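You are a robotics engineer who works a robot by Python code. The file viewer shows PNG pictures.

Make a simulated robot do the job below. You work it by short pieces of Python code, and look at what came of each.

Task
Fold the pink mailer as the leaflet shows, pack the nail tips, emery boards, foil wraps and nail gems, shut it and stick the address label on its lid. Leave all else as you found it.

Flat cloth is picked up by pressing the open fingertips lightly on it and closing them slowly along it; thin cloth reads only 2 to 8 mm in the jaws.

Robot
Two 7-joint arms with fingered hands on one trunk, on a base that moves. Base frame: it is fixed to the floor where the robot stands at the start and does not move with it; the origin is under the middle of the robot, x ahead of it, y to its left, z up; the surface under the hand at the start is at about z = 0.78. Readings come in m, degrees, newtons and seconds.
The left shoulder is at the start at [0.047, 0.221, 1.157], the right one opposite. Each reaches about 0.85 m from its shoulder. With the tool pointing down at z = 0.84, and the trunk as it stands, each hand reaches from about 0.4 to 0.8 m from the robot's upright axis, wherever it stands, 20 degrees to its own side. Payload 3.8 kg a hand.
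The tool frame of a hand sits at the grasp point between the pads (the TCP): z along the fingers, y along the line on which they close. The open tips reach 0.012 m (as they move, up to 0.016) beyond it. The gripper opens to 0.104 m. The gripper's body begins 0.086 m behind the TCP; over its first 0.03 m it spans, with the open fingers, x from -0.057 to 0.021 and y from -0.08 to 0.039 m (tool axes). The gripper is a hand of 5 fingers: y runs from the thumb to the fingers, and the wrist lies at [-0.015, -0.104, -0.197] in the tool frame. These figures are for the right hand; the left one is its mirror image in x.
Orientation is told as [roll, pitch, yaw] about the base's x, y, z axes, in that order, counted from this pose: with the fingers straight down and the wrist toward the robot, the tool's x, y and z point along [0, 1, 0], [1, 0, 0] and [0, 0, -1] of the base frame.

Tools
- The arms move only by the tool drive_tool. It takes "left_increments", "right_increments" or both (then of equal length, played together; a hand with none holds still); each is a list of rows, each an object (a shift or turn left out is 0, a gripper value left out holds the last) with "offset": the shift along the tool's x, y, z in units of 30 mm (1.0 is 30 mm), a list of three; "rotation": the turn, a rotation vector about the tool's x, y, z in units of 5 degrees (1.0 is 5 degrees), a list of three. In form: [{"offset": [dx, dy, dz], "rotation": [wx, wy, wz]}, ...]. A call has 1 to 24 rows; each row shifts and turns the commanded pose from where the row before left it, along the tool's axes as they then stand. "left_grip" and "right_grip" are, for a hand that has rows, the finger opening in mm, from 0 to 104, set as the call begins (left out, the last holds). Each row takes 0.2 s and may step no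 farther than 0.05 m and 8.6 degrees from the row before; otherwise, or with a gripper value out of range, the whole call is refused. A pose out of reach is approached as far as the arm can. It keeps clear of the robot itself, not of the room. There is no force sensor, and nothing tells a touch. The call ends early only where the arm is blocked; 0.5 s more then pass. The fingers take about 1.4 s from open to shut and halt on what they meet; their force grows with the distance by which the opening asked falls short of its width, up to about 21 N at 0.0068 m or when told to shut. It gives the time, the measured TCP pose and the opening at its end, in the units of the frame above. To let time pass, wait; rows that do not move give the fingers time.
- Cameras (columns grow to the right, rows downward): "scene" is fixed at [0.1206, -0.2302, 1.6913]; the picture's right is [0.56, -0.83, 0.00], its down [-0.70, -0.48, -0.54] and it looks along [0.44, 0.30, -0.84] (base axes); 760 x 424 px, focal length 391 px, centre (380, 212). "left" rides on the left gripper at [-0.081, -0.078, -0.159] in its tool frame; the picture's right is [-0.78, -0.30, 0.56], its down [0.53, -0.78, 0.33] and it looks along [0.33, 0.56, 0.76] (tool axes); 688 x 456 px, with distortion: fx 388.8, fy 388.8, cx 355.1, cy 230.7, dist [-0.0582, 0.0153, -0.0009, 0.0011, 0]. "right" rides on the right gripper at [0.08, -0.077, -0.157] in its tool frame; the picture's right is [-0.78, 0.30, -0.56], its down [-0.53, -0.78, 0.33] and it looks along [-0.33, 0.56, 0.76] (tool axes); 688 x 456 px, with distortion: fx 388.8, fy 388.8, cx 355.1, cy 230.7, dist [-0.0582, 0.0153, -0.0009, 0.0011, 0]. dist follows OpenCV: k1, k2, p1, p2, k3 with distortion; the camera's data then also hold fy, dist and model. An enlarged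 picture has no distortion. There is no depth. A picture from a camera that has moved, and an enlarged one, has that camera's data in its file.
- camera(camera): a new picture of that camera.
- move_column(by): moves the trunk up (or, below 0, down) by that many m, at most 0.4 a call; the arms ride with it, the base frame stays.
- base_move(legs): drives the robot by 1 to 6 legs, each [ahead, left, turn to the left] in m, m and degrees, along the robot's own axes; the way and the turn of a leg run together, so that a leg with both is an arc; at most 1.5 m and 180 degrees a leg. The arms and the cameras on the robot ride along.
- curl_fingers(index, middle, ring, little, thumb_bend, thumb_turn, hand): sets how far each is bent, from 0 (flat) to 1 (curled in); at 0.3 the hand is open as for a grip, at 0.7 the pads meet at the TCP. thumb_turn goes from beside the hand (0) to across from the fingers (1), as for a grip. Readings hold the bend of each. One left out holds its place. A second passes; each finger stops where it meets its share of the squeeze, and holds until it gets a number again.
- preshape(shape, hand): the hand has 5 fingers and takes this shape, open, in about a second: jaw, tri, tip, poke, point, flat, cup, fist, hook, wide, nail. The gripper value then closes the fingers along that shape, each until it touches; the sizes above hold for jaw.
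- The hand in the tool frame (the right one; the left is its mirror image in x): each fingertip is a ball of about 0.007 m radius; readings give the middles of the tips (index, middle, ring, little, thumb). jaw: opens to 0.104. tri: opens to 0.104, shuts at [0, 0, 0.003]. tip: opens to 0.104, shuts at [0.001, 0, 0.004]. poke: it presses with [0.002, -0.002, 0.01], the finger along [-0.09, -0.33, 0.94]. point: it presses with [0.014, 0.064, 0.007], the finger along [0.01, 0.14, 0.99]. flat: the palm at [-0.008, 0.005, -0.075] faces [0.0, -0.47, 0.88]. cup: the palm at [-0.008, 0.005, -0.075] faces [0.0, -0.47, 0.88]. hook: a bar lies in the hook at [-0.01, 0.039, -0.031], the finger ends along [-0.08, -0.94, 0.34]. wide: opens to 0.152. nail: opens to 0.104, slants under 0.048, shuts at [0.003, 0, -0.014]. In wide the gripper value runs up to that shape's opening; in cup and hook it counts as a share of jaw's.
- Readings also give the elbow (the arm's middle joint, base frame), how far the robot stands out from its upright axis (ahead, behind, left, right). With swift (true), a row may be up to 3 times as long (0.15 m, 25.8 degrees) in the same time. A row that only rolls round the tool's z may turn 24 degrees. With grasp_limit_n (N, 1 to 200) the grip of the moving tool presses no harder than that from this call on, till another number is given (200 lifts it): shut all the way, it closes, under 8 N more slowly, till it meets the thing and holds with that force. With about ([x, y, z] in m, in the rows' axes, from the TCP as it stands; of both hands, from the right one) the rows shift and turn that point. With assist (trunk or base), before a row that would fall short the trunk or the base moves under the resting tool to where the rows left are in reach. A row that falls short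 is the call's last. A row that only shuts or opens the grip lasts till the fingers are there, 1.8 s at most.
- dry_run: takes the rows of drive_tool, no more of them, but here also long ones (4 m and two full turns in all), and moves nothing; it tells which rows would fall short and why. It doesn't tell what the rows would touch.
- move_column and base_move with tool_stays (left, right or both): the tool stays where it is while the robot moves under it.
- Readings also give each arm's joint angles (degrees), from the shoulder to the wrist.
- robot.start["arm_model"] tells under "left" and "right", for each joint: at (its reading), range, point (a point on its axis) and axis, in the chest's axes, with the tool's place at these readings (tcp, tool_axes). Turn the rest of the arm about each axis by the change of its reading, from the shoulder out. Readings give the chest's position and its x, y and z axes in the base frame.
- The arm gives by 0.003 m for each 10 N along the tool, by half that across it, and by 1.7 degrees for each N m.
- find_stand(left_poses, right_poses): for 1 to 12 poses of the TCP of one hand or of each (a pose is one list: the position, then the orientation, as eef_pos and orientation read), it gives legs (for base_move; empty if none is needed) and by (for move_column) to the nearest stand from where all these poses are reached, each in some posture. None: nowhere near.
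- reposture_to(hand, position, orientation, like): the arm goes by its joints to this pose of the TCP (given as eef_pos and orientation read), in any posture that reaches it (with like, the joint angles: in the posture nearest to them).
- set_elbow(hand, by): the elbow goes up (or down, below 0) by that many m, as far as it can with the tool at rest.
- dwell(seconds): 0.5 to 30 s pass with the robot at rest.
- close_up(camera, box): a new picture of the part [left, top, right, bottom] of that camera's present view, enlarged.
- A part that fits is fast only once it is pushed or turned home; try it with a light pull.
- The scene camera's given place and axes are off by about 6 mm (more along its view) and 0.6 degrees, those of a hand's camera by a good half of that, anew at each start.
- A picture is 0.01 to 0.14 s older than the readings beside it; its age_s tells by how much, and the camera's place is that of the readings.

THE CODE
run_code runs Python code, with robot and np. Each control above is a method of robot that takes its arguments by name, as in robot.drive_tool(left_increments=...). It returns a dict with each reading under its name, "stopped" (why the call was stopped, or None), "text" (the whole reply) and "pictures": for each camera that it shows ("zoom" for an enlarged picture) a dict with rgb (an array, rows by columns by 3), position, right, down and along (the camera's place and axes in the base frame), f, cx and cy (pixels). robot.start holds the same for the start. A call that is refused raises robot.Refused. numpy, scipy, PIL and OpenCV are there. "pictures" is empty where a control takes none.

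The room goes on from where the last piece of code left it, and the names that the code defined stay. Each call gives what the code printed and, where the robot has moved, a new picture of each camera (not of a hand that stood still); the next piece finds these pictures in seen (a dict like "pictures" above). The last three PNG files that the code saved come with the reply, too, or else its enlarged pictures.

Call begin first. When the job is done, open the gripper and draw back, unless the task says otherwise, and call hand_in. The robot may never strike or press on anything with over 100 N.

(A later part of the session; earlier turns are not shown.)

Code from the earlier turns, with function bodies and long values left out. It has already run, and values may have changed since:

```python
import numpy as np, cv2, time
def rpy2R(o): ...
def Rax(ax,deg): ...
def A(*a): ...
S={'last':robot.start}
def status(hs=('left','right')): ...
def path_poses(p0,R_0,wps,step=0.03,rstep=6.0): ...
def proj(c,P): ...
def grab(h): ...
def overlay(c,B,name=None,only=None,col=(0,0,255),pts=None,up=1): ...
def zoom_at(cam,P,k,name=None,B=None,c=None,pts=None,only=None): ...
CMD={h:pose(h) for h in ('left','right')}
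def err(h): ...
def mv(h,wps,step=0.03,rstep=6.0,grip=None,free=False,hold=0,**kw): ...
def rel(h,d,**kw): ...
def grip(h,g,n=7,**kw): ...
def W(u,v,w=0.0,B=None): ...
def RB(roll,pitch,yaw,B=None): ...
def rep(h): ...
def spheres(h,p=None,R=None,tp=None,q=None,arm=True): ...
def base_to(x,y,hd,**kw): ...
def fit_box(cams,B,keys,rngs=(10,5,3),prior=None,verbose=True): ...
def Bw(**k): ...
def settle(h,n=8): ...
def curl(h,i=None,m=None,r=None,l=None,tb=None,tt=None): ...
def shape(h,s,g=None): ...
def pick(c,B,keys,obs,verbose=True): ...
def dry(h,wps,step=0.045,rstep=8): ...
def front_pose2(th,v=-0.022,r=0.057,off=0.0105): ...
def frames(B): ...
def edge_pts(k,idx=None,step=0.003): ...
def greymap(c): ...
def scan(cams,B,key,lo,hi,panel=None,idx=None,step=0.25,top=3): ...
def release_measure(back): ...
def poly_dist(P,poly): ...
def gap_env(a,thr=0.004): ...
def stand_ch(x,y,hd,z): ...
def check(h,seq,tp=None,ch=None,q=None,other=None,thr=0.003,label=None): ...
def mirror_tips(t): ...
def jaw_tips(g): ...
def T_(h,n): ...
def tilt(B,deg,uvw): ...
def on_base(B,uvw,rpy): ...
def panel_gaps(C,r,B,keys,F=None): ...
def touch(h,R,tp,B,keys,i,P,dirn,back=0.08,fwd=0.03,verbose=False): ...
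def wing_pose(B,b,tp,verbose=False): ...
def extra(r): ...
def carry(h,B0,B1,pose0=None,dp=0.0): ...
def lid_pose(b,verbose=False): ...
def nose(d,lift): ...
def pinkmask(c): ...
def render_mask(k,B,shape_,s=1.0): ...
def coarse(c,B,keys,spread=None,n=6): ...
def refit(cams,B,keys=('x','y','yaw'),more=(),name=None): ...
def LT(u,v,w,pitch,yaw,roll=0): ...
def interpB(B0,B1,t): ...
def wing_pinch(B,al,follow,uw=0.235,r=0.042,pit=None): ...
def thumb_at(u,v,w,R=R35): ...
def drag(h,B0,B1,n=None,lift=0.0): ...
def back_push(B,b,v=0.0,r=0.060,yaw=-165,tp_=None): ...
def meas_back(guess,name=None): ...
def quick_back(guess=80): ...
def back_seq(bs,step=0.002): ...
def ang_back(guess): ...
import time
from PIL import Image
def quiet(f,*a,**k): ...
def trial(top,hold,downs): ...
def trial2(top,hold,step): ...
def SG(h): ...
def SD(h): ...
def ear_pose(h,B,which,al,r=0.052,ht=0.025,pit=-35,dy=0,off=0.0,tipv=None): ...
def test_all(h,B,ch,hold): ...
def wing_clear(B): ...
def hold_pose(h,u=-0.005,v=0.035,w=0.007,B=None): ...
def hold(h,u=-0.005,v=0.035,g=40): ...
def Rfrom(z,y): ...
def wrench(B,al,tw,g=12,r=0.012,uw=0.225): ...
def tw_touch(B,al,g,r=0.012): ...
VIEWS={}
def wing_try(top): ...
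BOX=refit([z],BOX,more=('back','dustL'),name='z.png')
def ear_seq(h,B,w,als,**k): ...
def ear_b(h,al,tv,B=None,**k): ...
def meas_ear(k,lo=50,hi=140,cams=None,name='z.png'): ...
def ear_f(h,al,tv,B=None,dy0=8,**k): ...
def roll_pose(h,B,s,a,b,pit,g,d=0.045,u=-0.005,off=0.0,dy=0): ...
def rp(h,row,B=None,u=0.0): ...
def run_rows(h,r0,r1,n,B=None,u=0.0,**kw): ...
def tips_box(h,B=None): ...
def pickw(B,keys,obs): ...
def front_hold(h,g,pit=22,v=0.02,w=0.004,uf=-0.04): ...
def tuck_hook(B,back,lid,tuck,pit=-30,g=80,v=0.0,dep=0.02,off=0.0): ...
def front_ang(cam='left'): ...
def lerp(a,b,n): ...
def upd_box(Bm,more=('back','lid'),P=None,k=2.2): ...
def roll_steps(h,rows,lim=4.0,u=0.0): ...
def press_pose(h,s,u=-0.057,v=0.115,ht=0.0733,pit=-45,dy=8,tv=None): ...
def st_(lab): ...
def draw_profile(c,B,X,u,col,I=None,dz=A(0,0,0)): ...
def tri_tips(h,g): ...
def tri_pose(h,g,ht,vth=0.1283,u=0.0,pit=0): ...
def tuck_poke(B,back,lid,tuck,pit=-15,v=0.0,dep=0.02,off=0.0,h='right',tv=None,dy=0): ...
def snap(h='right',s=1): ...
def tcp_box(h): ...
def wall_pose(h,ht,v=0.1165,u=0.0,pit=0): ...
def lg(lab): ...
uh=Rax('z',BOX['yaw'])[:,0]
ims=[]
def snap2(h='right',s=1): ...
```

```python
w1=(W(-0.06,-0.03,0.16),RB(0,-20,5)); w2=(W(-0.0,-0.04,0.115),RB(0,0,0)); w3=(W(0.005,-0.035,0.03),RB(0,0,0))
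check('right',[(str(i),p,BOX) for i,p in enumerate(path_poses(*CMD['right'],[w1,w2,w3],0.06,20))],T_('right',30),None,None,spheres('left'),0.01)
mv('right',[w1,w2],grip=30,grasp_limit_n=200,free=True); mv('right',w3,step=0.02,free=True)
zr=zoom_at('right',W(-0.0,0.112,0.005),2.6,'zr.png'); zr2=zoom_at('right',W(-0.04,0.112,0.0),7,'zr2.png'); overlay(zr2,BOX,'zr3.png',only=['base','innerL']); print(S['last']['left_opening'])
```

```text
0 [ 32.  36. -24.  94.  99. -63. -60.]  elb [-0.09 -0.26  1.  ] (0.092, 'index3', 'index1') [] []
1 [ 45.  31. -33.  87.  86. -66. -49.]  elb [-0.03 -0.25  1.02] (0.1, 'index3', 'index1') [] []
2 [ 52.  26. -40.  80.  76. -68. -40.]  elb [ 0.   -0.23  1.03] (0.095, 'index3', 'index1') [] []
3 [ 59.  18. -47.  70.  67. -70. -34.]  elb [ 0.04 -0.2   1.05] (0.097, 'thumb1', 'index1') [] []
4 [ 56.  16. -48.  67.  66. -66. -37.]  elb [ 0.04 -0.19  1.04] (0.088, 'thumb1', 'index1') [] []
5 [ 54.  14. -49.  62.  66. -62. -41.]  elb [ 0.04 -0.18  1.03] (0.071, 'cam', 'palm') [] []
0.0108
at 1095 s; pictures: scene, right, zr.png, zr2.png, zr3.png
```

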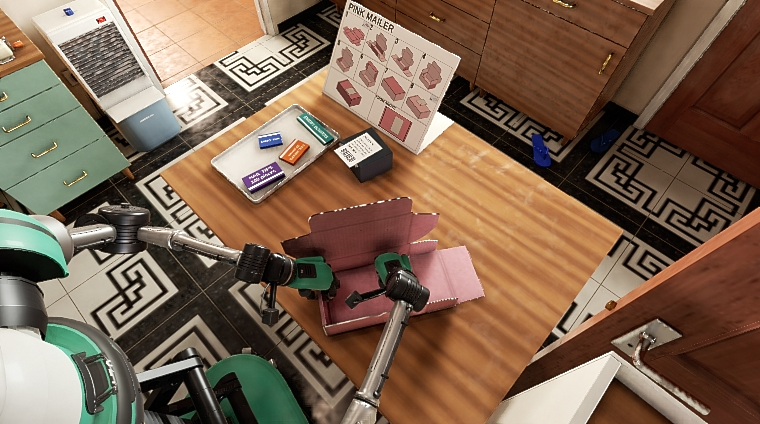

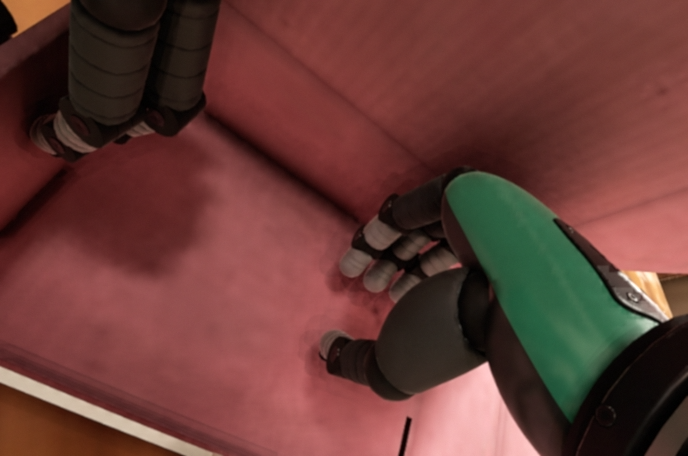

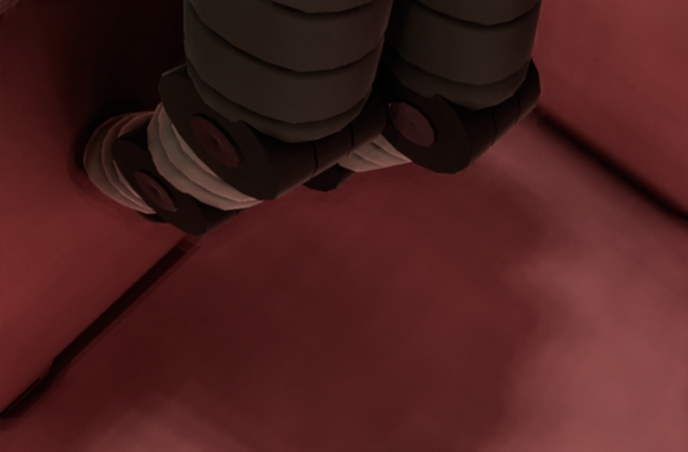

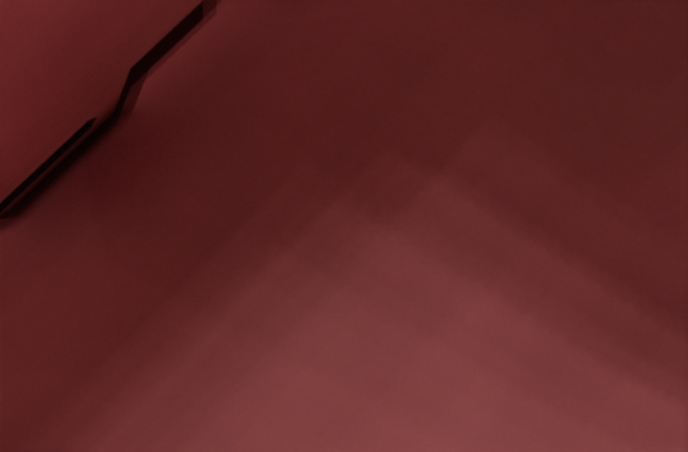

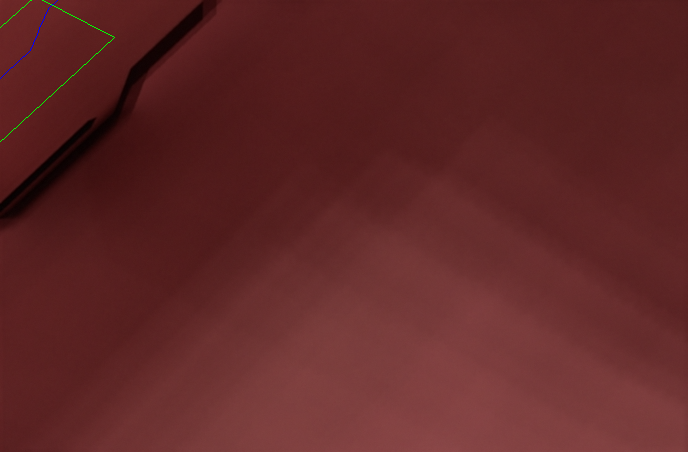

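```python
mv('right',(W(0.005,-0.03,0.03),RB(0,0,12)),free=True)
ims=[]
def snap3(h='right',s=1):
    zr=zoom_at(h,W(-0.035,s*0.112,0.0),6); ims.append(overlay(zr,BOX,None,only=['none'])[40:420,100:560])
for f in (12,17,200):
    grip('left',0,5,grasp_limit_n=f); lg('f%d'%f); snap3()
Image.fromarray(np.hstack(ims)).save('zr.png')
```

```text
f12 [ 0.5 -0.7 -1.1] [-0.0002  0.1157  0.0469] 0.0087 [0.1063, 0.1267]
f17 [ 0.6 -0.7 -1.1] [-0.0001  0.1156  0.0469] 0.0075 [0.1082, 0.1266]
f200 [ 0.6 -0.6 -1.1] [-0.0001  0.1157  0.0469] 0.0059 [0.1074, 0.1266]
at 1099 s; pictures: scene, right, left, zr.png
```

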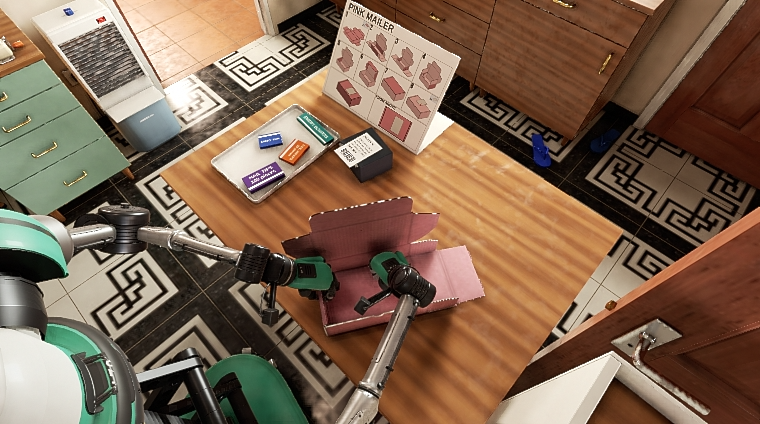

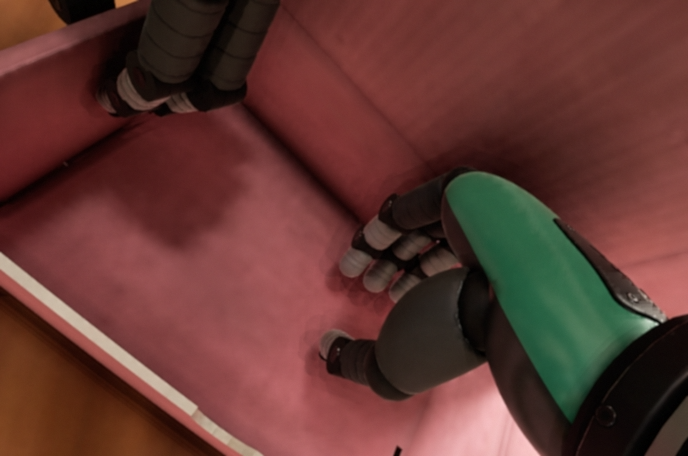

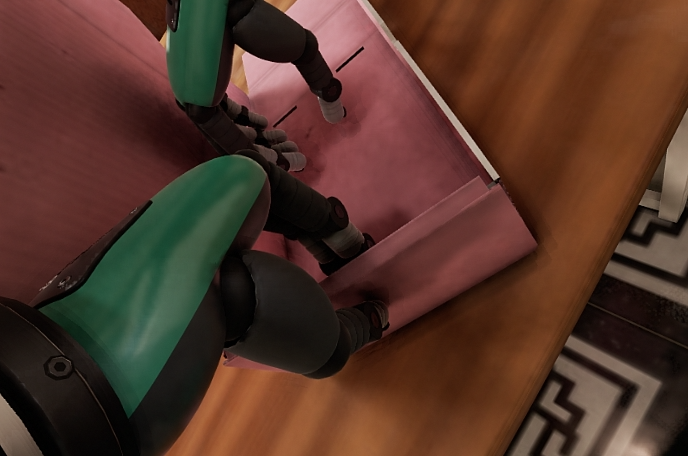

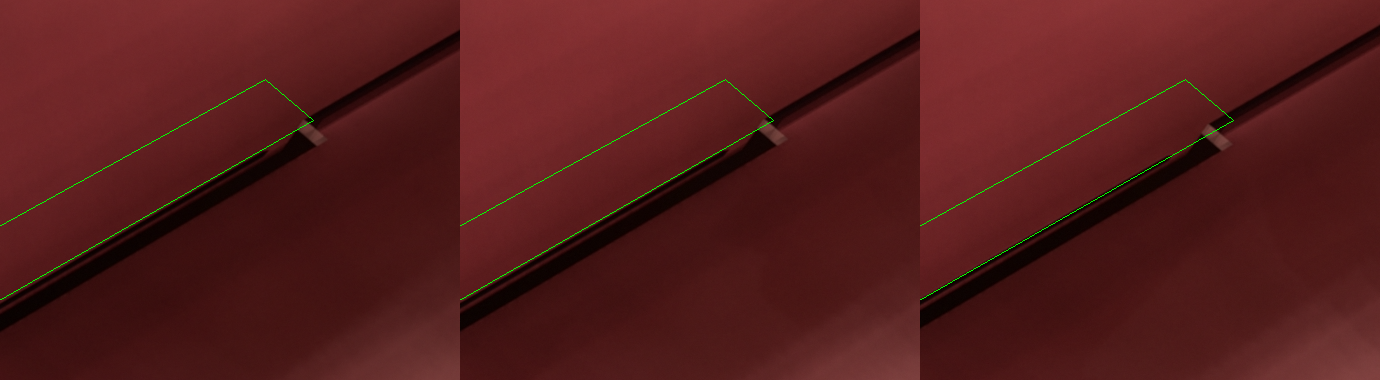

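```python
ims=[]
grip('left',0,4,grasp_limit_n=7); lg('f7')
for ht in (0.040,0.035,0.031):
    mv('left',wall_pose('left',ht,0.1165),step=0.002,hold=1); lg(str(ht))
snap3()
mv('left',wall_pose('left',0.037,0.1165),step=0.002,hold=1); lg('ease')
mv('left',wall_pose('left',0.044,0.1165),step=0.002,grip=20,hold=2,grasp_limit_n=200); lg('open20'); snap3()
mv('left',wall_pose('left',0.055,0.1165),step=0.003,grip=40,hold=3); lg('open40'); snap3()
Image.fromarray(np.hstack(ims)).save('zr.png')
```

```text
f7 [ 0.6 -0.6 -1.1] [-0.0001  0.1157  0.0469] 0.0066 [0.1075, 0.1269]
0.04 [1.3 0.1 4.2] [0.0009 0.1156 0.0442] 0.0086 [0.1074, 0.1279]
0.035 [ 1.  -2.3  4.4] [-0.001   0.1142  0.0394] 0.0088 [0.106, 0.1265]
0.031 [ 0.6 -0.6  8.7] [-0.0001  0.1157  0.0397] 0.0088 [0.1074, 0.128]
ease [ 1.3 -0.4  2.8] [0.0006 0.1153 0.0398] 0.0087 [0.1071, 0.1279]
open20 [-0.5 -0.5 -1.2] [-0.0007  0.1165  0.0428] 0.0201 [0.0999, 0.1346]
open40 [0.2 1.2 0.2] [0.001  0.1172 0.0552] 0.0407 [0.0903, 0.1451]
at 1108 s; pictures: scene, left, zr.png
```

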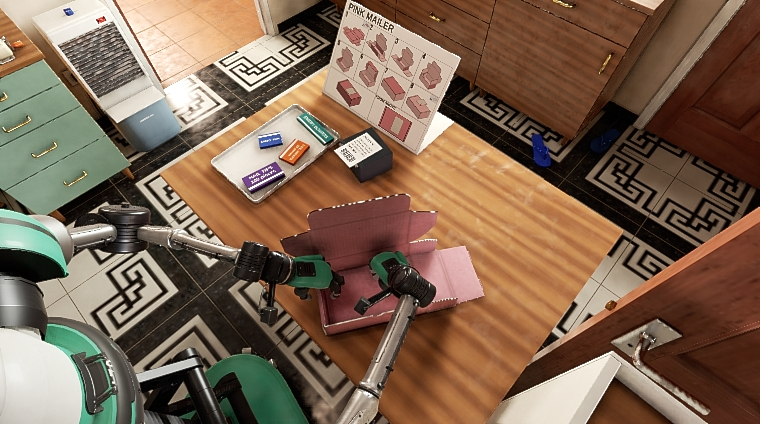

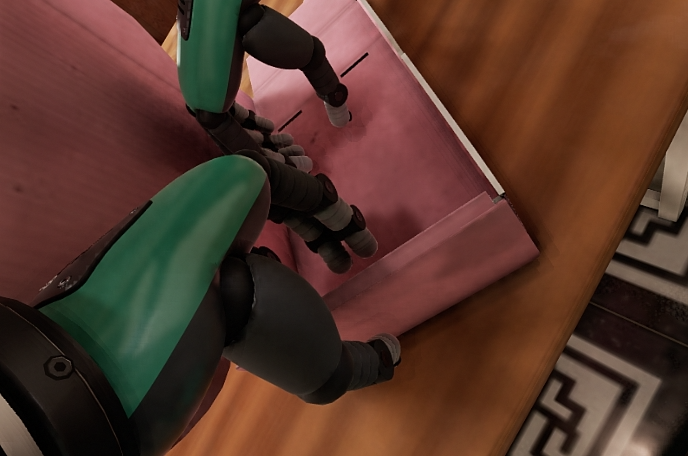

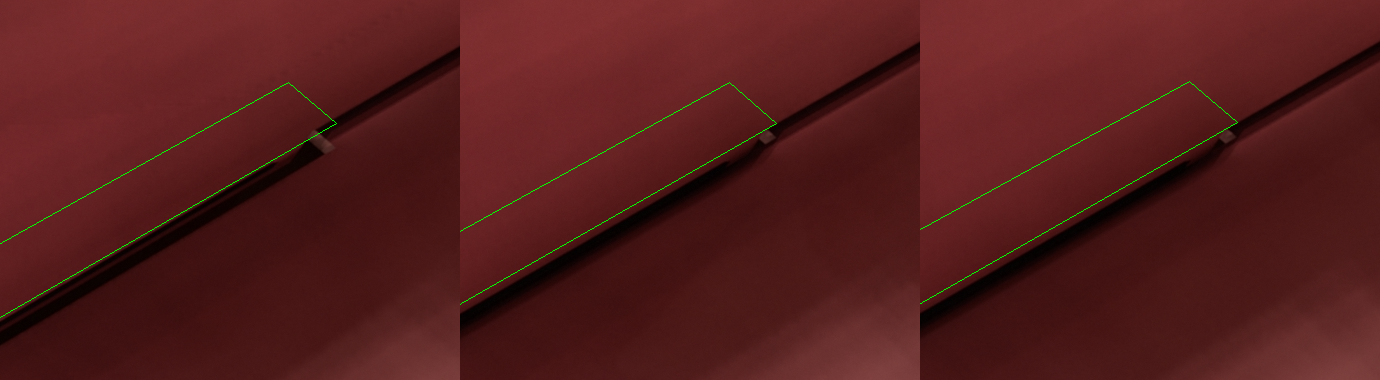

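```python
mv('left',wall_pose('left',0.115,0.1165),step=0.012,free=True)
mv('left',(W(0.0,0.21,0.15),RB(0,-15,-95)),free=True)
zr=zoom_at('right',W(0.0,0.112,0.01),2.6,'zr0.png'); zr=zoom_at('right',W(0.04,0.112,0.0),8,'zr1.png')
mv('right',[(W(-0.0,-0.03,0.115),RB(0,0,5)),(W(-0.06,-0.02,0.16),RB(0,-20,5)),(W(-0.13,0.03,0.15),RB(0,-42,10))],free=True); print(S['last']['right_elbow'])
upd_box(dict(BOX,lid=3,tuck=0))
zr2=zoom_at('right',W(-0.075,0.115,0.068),8); draw_profile(zr2,Bw(sideL=90,spineL=80,innerL=100,front=88),'L',-1,(0,160,255)).save('zr2.png')
```

```text
NOTE ['left hand out of reach, approached as far as the arm can: row 4 (row 4: joint 4 at its end (1 is at the shoulder); short by 0.023 m and 4.0 degrees)']
errs {'left': array([ 14.2302, -13.538 ,  -8.2   ])}
Traceback (most recent call last):
  File "code174", line 2, in <module>
    mv('left',(W(0.0,0.21,0.15),RB(0,-15,-95)),free=True)
    ~~^^^^^^^^^^^^^^^^^^^^^^^^^^^^^^^^^^^^^^^^^^^^^^^^^^^
  File "code27", line 29, in mv
    r=play({h:ps},{h:grip},**kw)
  File "code32", line 20, in play
    raise RuntimeError('stopped: '+str(r['stopped'])+str(ex))
RuntimeError: stopped: None['left hand out of reach, approached as far as the arm can: row 4 (row 4: joint 4 at its end (1 is at the shoulder); short by 0.023 m and 4.0 degrees)']
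at 1110 s; pictures: scene, left
```

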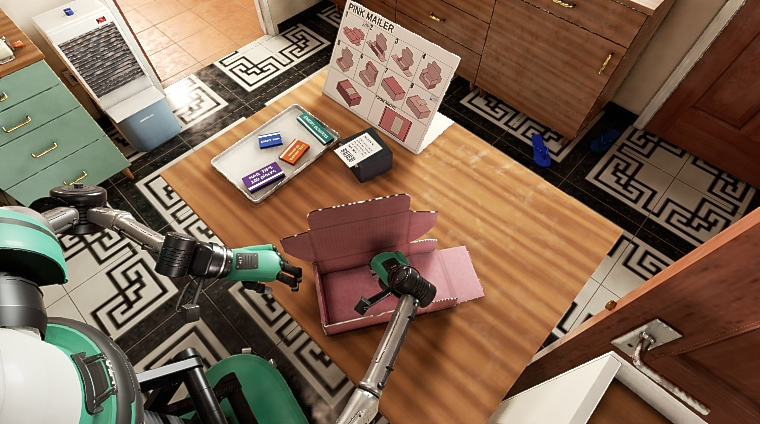

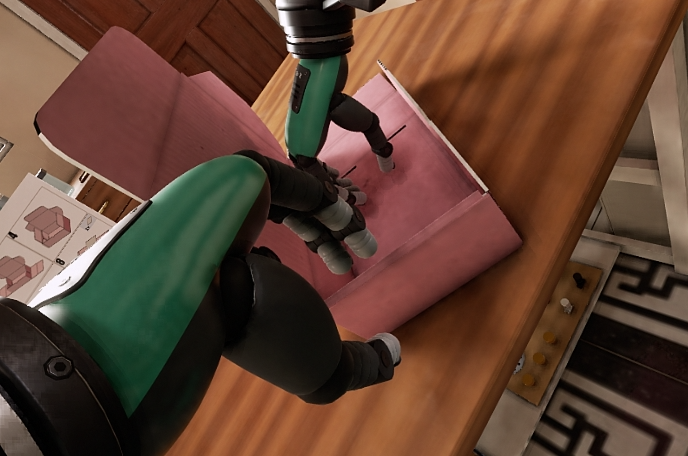

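```python
zr=zoom_at('right',W(0.0,0.112,0.01),2.6,'zr0.png'); zr=zoom_at('right',W(0.04,0.112,0.0),8,'zr1.png')
mv('right',[(W(-0.0,-0.03,0.115),RB(0,0,5)),(W(-0.06,-0.02,0.16),RB(0,-20,5)),(W(-0.13,0.03,0.15),RB(0,-42,10))],free=True); print(S['last']['right_elbow'])
zs=zoom_at('scene',W(0,-0.03,0.08),2.2); B3=refit([zs],dict(BOX,lid=3,tuck=0),more=('back','lid'))
for k_ in ('x','y','yaw','back','lid'): BOX[k_]=B3[k_]
zr2=zoom_at('right',W(-0.075,0.115,0.068),8); draw_profile(zr2,Bw(sideL=90,spineL=80,innerL=100,front=88),'L',-1,(0,160,255)).save('zr2.png')
```

```text
[-0.1453, -0.2554, 0.9855]
{'x': 0.3912, 'y': -0.0259, 'yaw': 47.7048, 'back': 86.9055, 'lid': 3.6265} n 73 med 0.34
at 1113 s; pictures: scene, right, zr0.png, zr1.png, zr2.png
```

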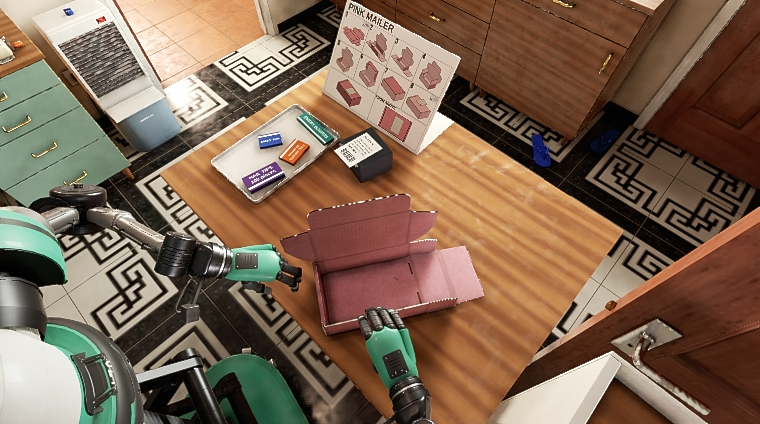

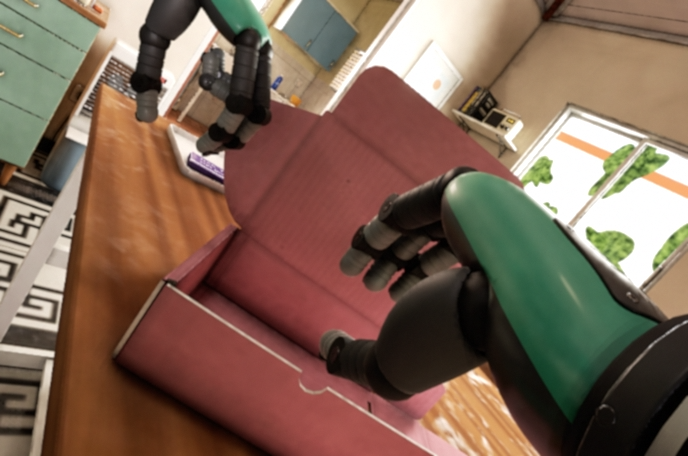

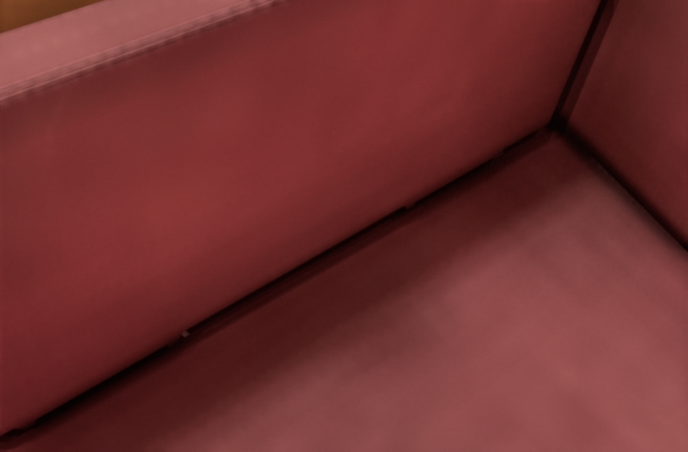

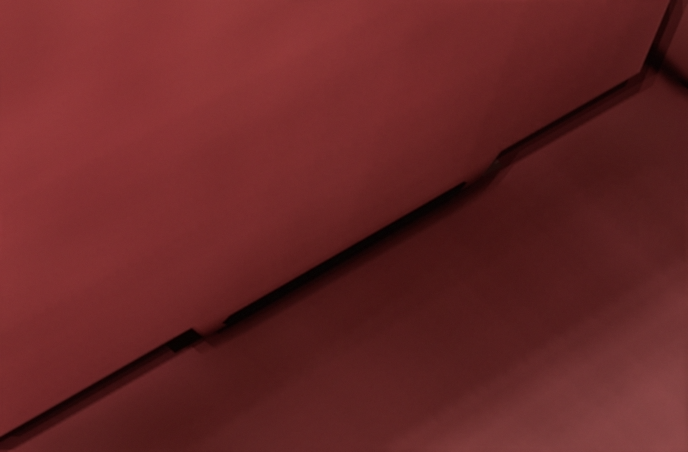

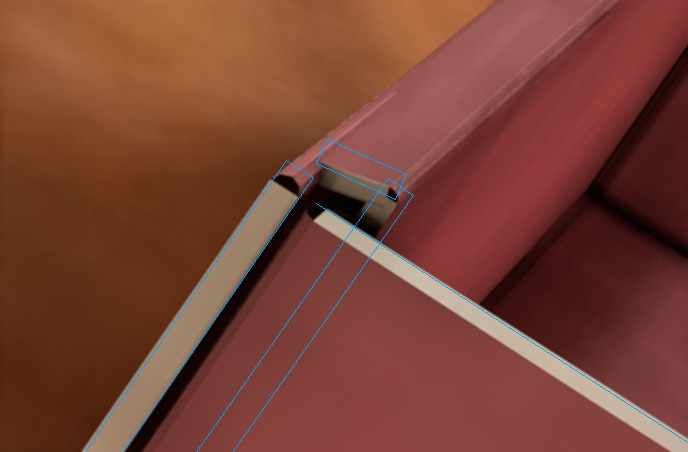

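```python
BOX.update(spineL=80,innerL=100,front=88)
PARKL=(A(0.33,0.42,1.0),rpy2R([0,-20,-35]))
if dry('left',[PARKL]): mv('left',PARKL,free=True)
tg=on_base(BOX,(-0.0775,-0.025,0.042),(0,-2,3)); up=(tg[0]+A(0,0,0.065),tg[1])
B1=Bw(x=0.405,y=0.10,yaw=-12)
ps=[carry('right',BOX,interpB(BOX,B1,t),tg) for t in (0.25,0.5,0.75,1)]
check('right',[(str(i),p,None) for i,p in enumerate([up,tg]+ps)],T_('right',10),None,None,spheres('left'))
dry('right',[up,tg]+ps)
```

```text
left 8 left hand would fall short: row 1, 2, 3, 4, 5, 6, 7, 8 (row 1: joint 4 at its end (1 is at the shoulder); short by 0.04 m and 2.0 degrees; another posture of the arm reaches the last pose; with assist the robot looks for a place from which the rows are in reach)
0 [ 47.  29. -39.  86.  71. -74. -39.]  elb [-0.02 -0.24  1.02] (0.154, 'palm', 'middle1') [] 
1 [ 43.  27. -40.  80.  70. -67. -45.]  elb [-0.03 -0.23  1.  ] (0.16, 'palm', 'index2') [] 
2 [ 35.  27. -40.  94.  52. -64. -20.]  elb [-0.05 -0.22  0.98] (0.094, 'cam', 'index1') [] 
3 [ 29.  21. -41. 102.  30. -67.   4.]  elb [-0.07 -0.18  0.95] (0.032, 'cam', 'index1') [] 
4 [ 25.  12. -45. 105.   8. -74.  24.]  elb [-0.07 -0.14  0.94] (-0.025, 'cam', 'thumb1') [] 
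5 [ 23.   2. -50. 101. -10. -81.  41.]  elb [-0.05 -0.08  0.93] (-0.026, 'palm', 'index3') [] 
right 16 right hand would fall short: row 15, 16 (row 15: the arm would meet the other arm; short by 0.01 m and 3.0 degrees; the last pose is in reach with the trunk moved by -0.1 m; with assist the robot looks for a place from which the rows are in reach)
at 1113 s; pictures: scene
```

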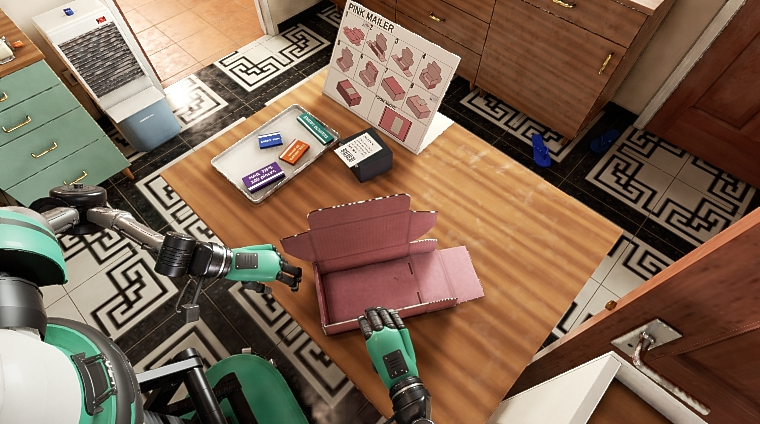

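```python
p0=CMD['left'][0]
PARKL=(A(0.40,0.47,0.97),rpy2R([0,-45,-15]))
path=[(p0+A(0.0,0.02,-0.02),rpy2R([0,-45,-55])),(A(0.30,0.28,0.91),rpy2R([0,-55,-45])),PARKL]
check('left',[(str(i),p,BOX) for i,p in enumerate(path_poses(*CMD['left'],path,0.07,20))],tri_tips('left',40),None,None,None,0.015)
if dry('left',path):
    mv('left',path,free=True)
    if dry('right',[up,tg]+ps):
        mv('right',up,grip=45,free=True); mv('right',tg,step=0.012,free=True); grip('right',0,8); rep('right')
        drag('right',BOX,B1)
        BOX.update(x=B1['x'],y=B1['y'],yaw=B1['yaw']); upd_box(BOX)
```

```text
0 [  4.  62. -40. 143.  -6. -40.  55.] UNREACH 0.005 0.7 elb [0.09 0.59 1.05]  [] []
1 [-28.  46. -16. 137. -22.  -8.  49.]  elb [-0.03  0.58  1.01]  [] []
2 [-41.  41.  -1. 136. -22.   4.  48.]  elb [-0.08  0.59  1.03]  [] []
3 [-48.  36.  10. 133. -20.  14.  48.]  elb [-0.11  0.58  1.04]  [] []
4 [-50.  32.  18. 129. -17.  24.  48.]  elb [-0.13  0.57  1.04]  [] []
5 [-54.  31.  26. 130. -14.  18.  52.]  elb [-0.14  0.58  1.05]  [] []
6 [-56.  32.  33. 131. -11.  12.  56.]  elb [-0.14  0.59  1.06]  [] []
7 [-58.  35.  40. 131.  -8.   5.  60.]  elb [-0.13  0.6   1.08]  [] []
8 [-60.  39.  47. 129.  -5.  -2.  63.]  elb [-0.12  0.61  1.09]  [] []
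left 14 left hand would fall short: row 1, 2, 3, 4, 5, 6, 7, 8, 9 (row 1: joint 4 at its end (1 is at the shoulder); short by 0.005 m and 6.0 degrees; another posture of the arm reaches the last pose; with assist the robot looks for a place from which the rows are in reach)
at 1113 s; pictures: scene
```

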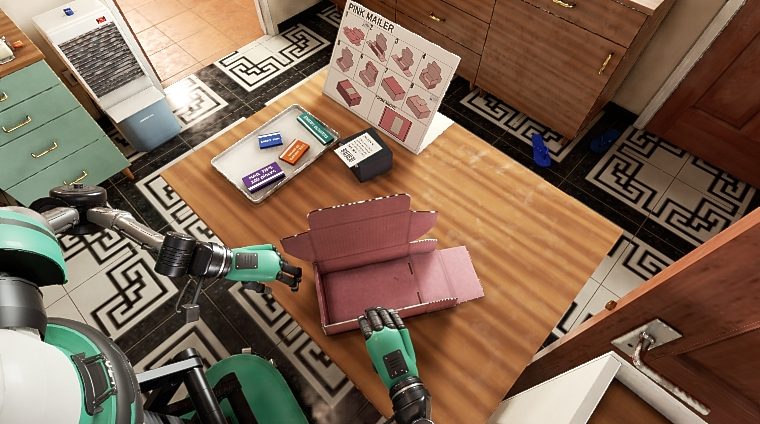

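```python
path=[(p0+A(0,0,-0.035),CMD['left'][1]),(p0+A(0.0,0.015,-0.04),rpy2R([0,-45,-55])),(A(0.30,0.28,0.89),rpy2R([0,-55,-45])),(A(0.36,0.40,0.93),rpy2R([0,-52,-25])),PARKL]
check('left',[(str(i),p,BOX) for i,p in enumerate(path_poses(*CMD['left'],path,0.07,20))],tri_tips('left',40),None,None,None,0.015)
if dry('left',path):
    mv('left',path,free=True)
    if dry('right',[up,tg]+ps):
        mv('right',up,grip=45,free=True); mv('right',tg,step=0.012,free=True); grip('right',0,8); rep('right')
        drag('right',BOX,B1)
        BOX.update(x=B1['x'],y=B1['y'],yaw=B1['yaw']); upd_box(BOX)
```

```text
0 [ 17.  49. -45. 140.  12. -66.  42.]  elb [0.12 0.53 1.  ]  [] []
1 [ -2.  57. -38. 141.  -9. -38.  51.]  elb [0.07 0.58 1.03]  [] []
2 [-27.  43. -18. 134. -21.  -6.  45.]  elb [-0.04  0.57  1.  ]  [] []
3 [-39.  39.  -4. 133. -20.   6.  44.]  elb [-0.08  0.58  1.02]  [] []
4 [-46.  35.   7. 130. -18.  16.  44.]  elb [-0.11  0.58  1.03]  [] []
5 [-49.  31.  15. 125. -15.  26.  45.]  elb [-0.13  0.57  1.03]  [] []
6 [-52.  29.  24. 127. -12.  20.  47.]  elb [-0.14  0.57  1.04]  [] []
7 [-52.  28.  32. 128.  -9.  13.  50.]  elb [-0.15  0.57  1.04]  [] []
8 [-55.  33.  39. 129.  -5.   5.  55.]  elb [-0.14  0.59  1.06]  [] []
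9 [-59.  39.  46. 129.  -1.  -2.  59.]  elb [-0.12  0.61  1.09]  [] []
left 16 every row is in reach
right 16 every row is in reach
right err mm [-0.1  0.1 -1.3] deg [-0.3 -0.1 -0. ] bend [0.71, 0.71, 0.71, 0.72, 0.69, 1.0] J [46.2, 30.1, -46.0, 79.9, 73.2, -64.1, -43.9] elb [-0.0273, -0.2419, 1.015]
[-0.0332, -0.119, 0.9447]
{'x': 0.4078, 'y': 0.0981, 'yaw': -18.3186, 'back': 86.5597, 'lid': 2.3465} n 63 med 0.42
at 1130 s; pictures: scene, right, left, z.png
```

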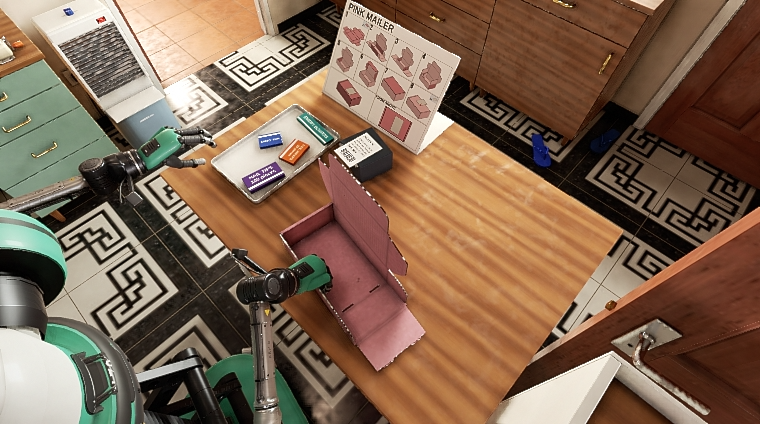

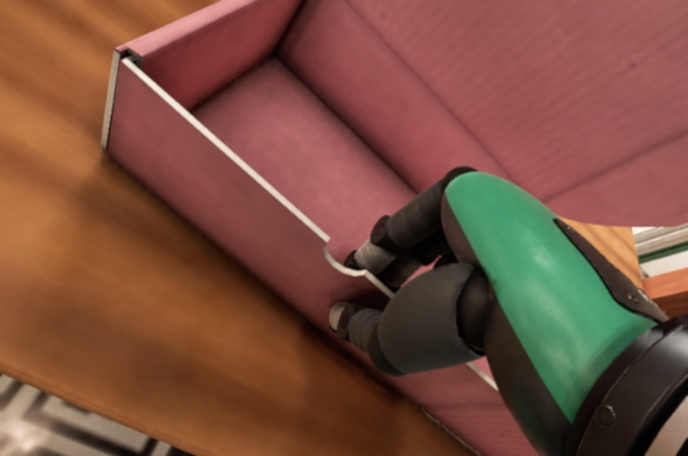

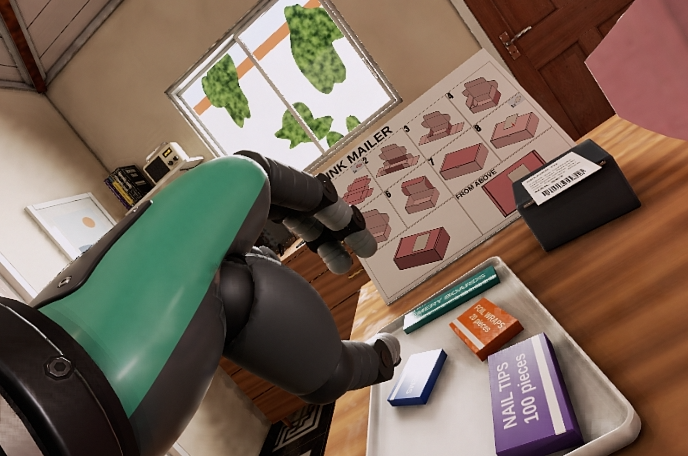

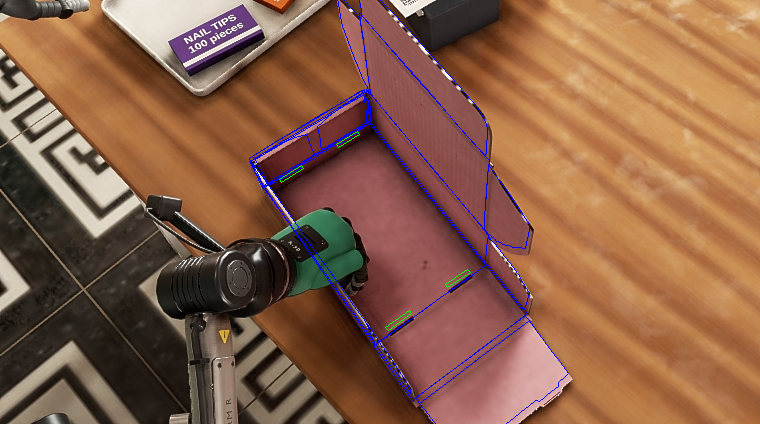

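```python
c=grab('left'); VIEWS['L2']=c
VIEWS['L2items']=zoom_at('left',A(0.6,0.43,0.8),2.3,c=c); VIEWS['L2label']=zoom_at('left',A(0.70,0.23,0.85),4.5,c=c)
grip('right',45,6); rel('right',(0,0,0.075),step=0.02,free=True)
PARKR=(A(0.28,-0.14,0.93),rpy2R([0,-45,12]))
path=[(A(0.27,-0.02,0.93),rpy2R([0,-25,0])),PARKR]
check('right',[(str(i),p,BOX) for i,p in enumerate(path_poses(*CMD['right'],path,0.07,20))],T_('right',45),None,None,None,0.015)
if dry('right',path): mv('right',path,free=True)
status()
ch=stand_ch(-0.121,0.175,-1,1.205)
BR=Bw(x=0.402,y=0.155,yaw=-66)
tgL=on_base(BOX,(-0.0775,0.025,0.042),(0,-2,-3)); upL=(tgL[0]+A(0,0,0.065),tgL[1])
psL=[carry('left',BOX,interpB(BOX,BR,t),tgL) for t in (0.25,0.5,0.75,1)]
check('left',[(str(i),p,None) for i,p in enumerate([upL,tgL]+psL)],T_('left',10),ch,None,spheres('right'))
check('right',[('park',PARKR,BR)],T_('right',45),ch,None,None,0.03);
```

```text
0 [ 28.  20. -52. 124.  -2. -83.  44.]  elb [-0.07 -0.18  0.95]  [] []
1 [ 18.  39. -46. 136.  -3. -65.  46.]  elb [-0.15 -0.24  0.97]  [] []
2 [  9.  55. -35. 134.  -4. -37.  53.]  elb [-0.2  -0.28  1.02]  ['CABINET:elbow 37'] []
3 [ -4.  58. -19. 124.  -6.  -9.  54.]  elb [-0.24 -0.28  1.03]  ['CABINET:elbow 35'] []
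right 7 every row is in reach
left [0.4008, 0.469, 0.97] [0.0, -44.9, -15.2] open 0.0407 tri J [-60.4, 39.9, 46.9, 128.6, -21.4, -2.3, 80.4] elb [-0.1134, 0.6152, 1.0934]
right [0.2809, -0.1408, 0.9298] [-0.1, -45.1, 12.3] open 0.0453 jaw J [-3.1, 58.2, -20.7, 124.0, -12.2, -8.2, 60.5] elb [-0.2385, -0.2856, 1.0367]
t 1136.3 stopped None base [-0.1215, 0.1646, -19.7] chest [-0.1244, 0.1647, 1.2027]
0 [ 24.   6. -37. 112.   3. -86.  21.]  elb [0.03 0.4  0.93] (0.206, 'cam', 'cam') [] 
1 [ 19.   8. -39. 106.   1. -75.  22.]  elb [0.01 0.41 0.92] (0.195, 'cam', 'cam') [] 
2 [ 21.  14. -36. 106.  17. -71.   8.]  elb [0.02 0.45 0.93] (0.242, 'cam', 'cam') [] 
3 [ 24.  19. -33. 103.  32. -69.  -7.]  elb [0.04 0.47 0.94] (0.292, 'cam', 'cam') [] 
4 [ 28.  21. -31.  97.  46. -70. -24.]  elb [0.05 0.49 0.96] (0.318, 'index1', 'index3') [] 
5 [ 33.  22. -30.  88.  57. -73. -41.]  elb [0.07 0.49 0.97] (0.335, 'index1', 'index3') [] 
park [-49.  43.  24. 133. -14.  -1.  59.]  elb [-0.24 -0.25  1.06]  [] []
at 1136 s; pictures: scene, right, 1422_zoom.png, 1423_zoom.png
```

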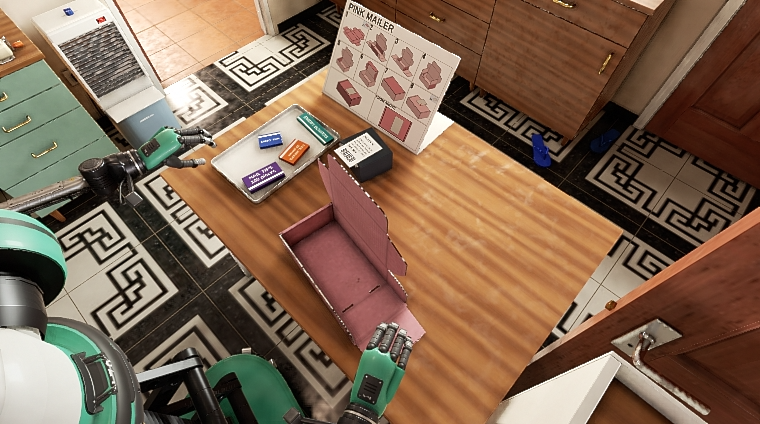

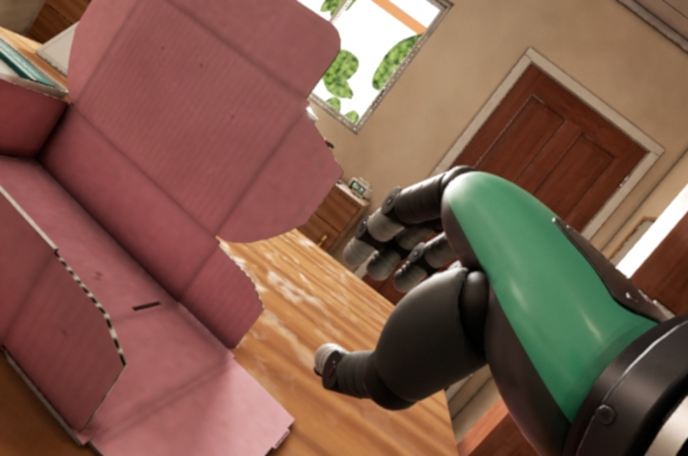

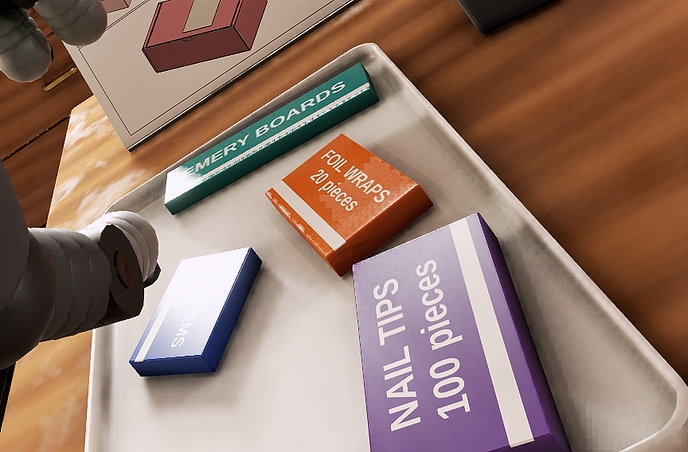

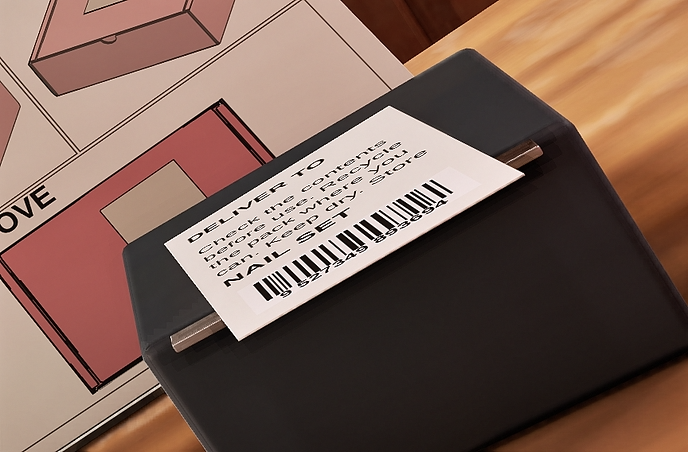

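```python
print(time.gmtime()[3:6]); status()
base_to(-0.1215,0.1646,-1.0,tool_stays='both')
status()
upd_box(BOX)
```

```text
(4, 1, 41)
left [0.4008, 0.469, 0.97] [0.0, -44.9, -15.2] open 0.0407 tri J [-60.4, 39.9, 46.9, 128.6, -21.4, -2.3, 80.4] elb [-0.1134, 0.6152, 1.0934]
right [0.2809, -0.1408, 0.9298] [-0.1, -45.1, 12.3] open 0.0453 jaw J [-3.1, 58.2, -20.7, 124.0, -12.2, -8.2, 60.5] elb [-0.2385, -0.2856, 1.0367]
t 1136.3 stopped None base [-0.1215, 0.1646, -19.7] chest [-0.1244, 0.1647, 1.2027]
[-0.1203, 0.1602, -1.5] None
left [0.4041, 0.4641, 0.9701] [-0.1, -44.9, -15.3] open 0.0407 tri J [-23.6, 66.8, 9.1, 120.4, -21.6, -10.5, 84.6] elb [-0.0994, 0.6531, 1.0921]
right [0.278, -0.1424, 0.9287] [-0.3, -45.1, 11.8] open 0.0453 jaw J [-47.8, 42.3, 21.9, 133.7, -16.0, -2.7, 59.0] elb [-0.2449, -0.2629, 1.054]
t 1139.5 stopped None base [-0.1203, 0.1602, -1.5] chest [-0.1252, 0.1629, 1.2043]
{'x': 0.407, 'y': 0.0979, 'yaw': -18.1826, 'back': 86.929, 'lid': 2.4562} n 66 med 0.32
at 1140 s; pictures: scene, right, left, z.png
```

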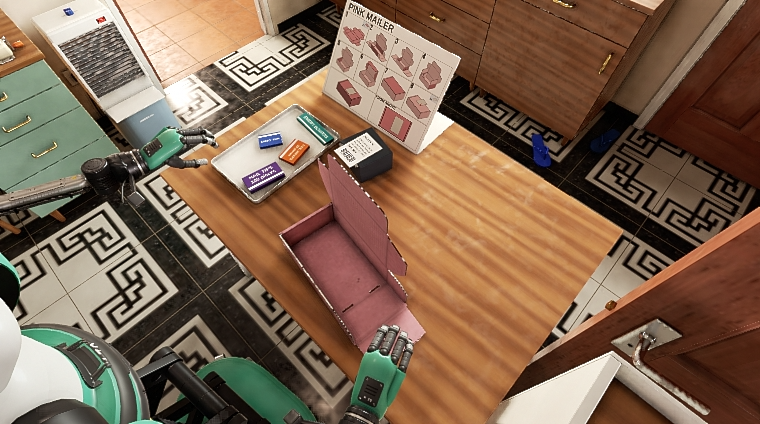

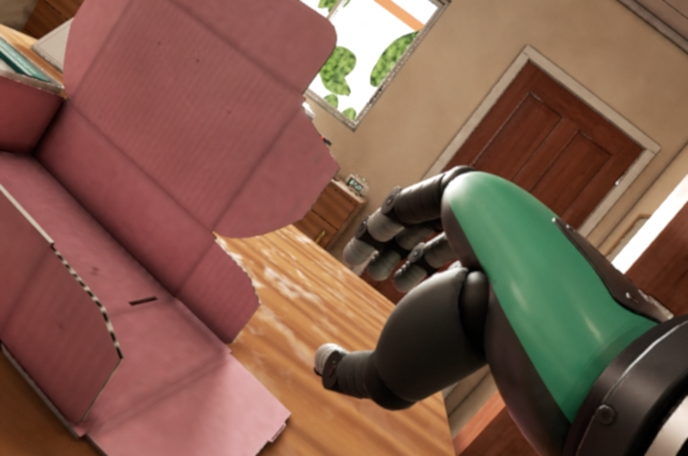

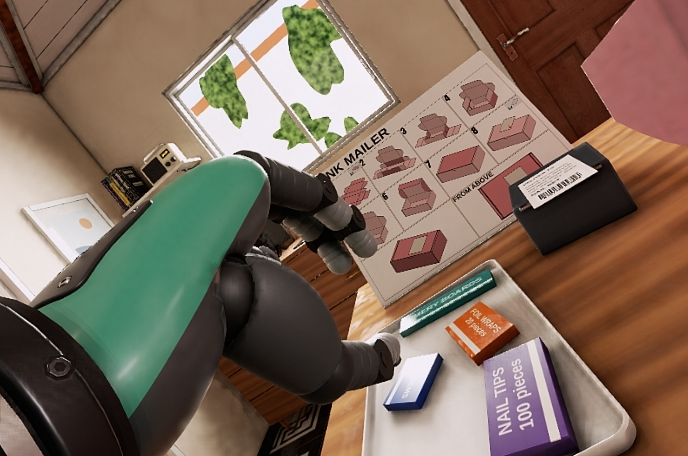

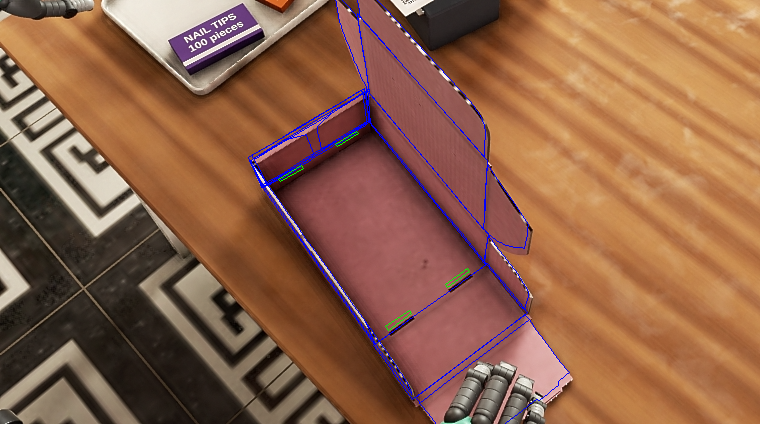

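```python
BOX['y']-=0.0055; BOX['x']-=0.0018
zs=zoom_at('scene',W(0,-0.03,0.08),2.2); B3=fit_box([zs],BOX,['x','y','yaw','back','lid'],rngs=(4,3)); overlay(zs,B3,'z0.png')
for k_ in ('x','y','yaw','back','lid'): BOX[k_]=B3[k_]
tgL=on_base(BOX,(-0.0775,0.025,0.042),(0,-2,-3)); upL=(tgL[0]+A(0,0,0.07),tgL[1])
BR=Bw(x=0.402,y=0.155,yaw=-63)
psL=[carry('left',BOX,interpB(BOX,BR,t),tgL) for t in (0.25,0.5,0.75,1)]
way=[(A(0.36,0.30,0.95),rpy2R([0,-25,-20])),upL]
check('left',[(str(i),p,BOX) for i,p in enumerate(path_poses(*CMD['left'],way,0.07,20))],T_('left',45),None,None,spheres('right'),0.015)
if dry('left',way+[tgL]+psL):
    shape('left','jaw',45); mv('left',way,free=True); mv('left',tgL,step=0.012,free=True); grip('left',0,8); rep('left')
    drag('left',BOX,BR)
    BOX.update(x=BR['x'],y=BR['y'],yaw=BR['yaw']); upd_box(BOX)
```

```text
{'x': 0.4049, 'y': 0.0912, 'yaw': -18.2037, 'back': 89.8964, 'lid': -0.8514} n 56 med 0.32
0 [-13.  76.  -5. 127. -11. -22.  81.]  elb [-0.07  0.67  1.12] (0.449, 'cam', 'cam') [] []
1 [  7.  71. -23. 132.   8. -34.  61.]  elb [-0.04  0.65  1.1 ] (0.399, 'cam', 'cam') [] []
2 [ 20.  61. -34. 133.  16. -49.  49.]  elb [-0.01  0.63  1.06] (0.349, 'cam', 'cam') [] []
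3 [ 29.  48. -43. 130.  18. -64.  44.]  elb [0.03 0.58 1.02] (0.297, 'cam', 'cam') [] []
4 [ 35.  35. -49. 123.  18. -75.  42.]  elb [0.07 0.53 0.99] (0.247, 'cam', 'cam') [] []
5 [ 41.  23. -54. 114.  19. -83.  42.]  elb [0.1  0.47 0.99] (0.201, 'cam', 'cam') [] []
left 18 every row is in reach
left err mm [0.  1.8 0.4] deg [ 0.  -0.  -0.2] bend [0.7, 0.71, 0.71, 0.72, 0.69, 1.0] J [37.5, 25.7, -59.9, 107.9, 14.5, -72.2, 44.7] elb [0.0832, 0.4833, 0.9779]
[0.1029, 0.5507, 1.0394]
{'x': 0.4174, 'y': 0.165, 'yaw': -53.0211, 'back': 86.9891, 'lid': 0.5023} n 63 med 0.61
at 1156 s; pictures: scene, left, z0.png, z.png
```

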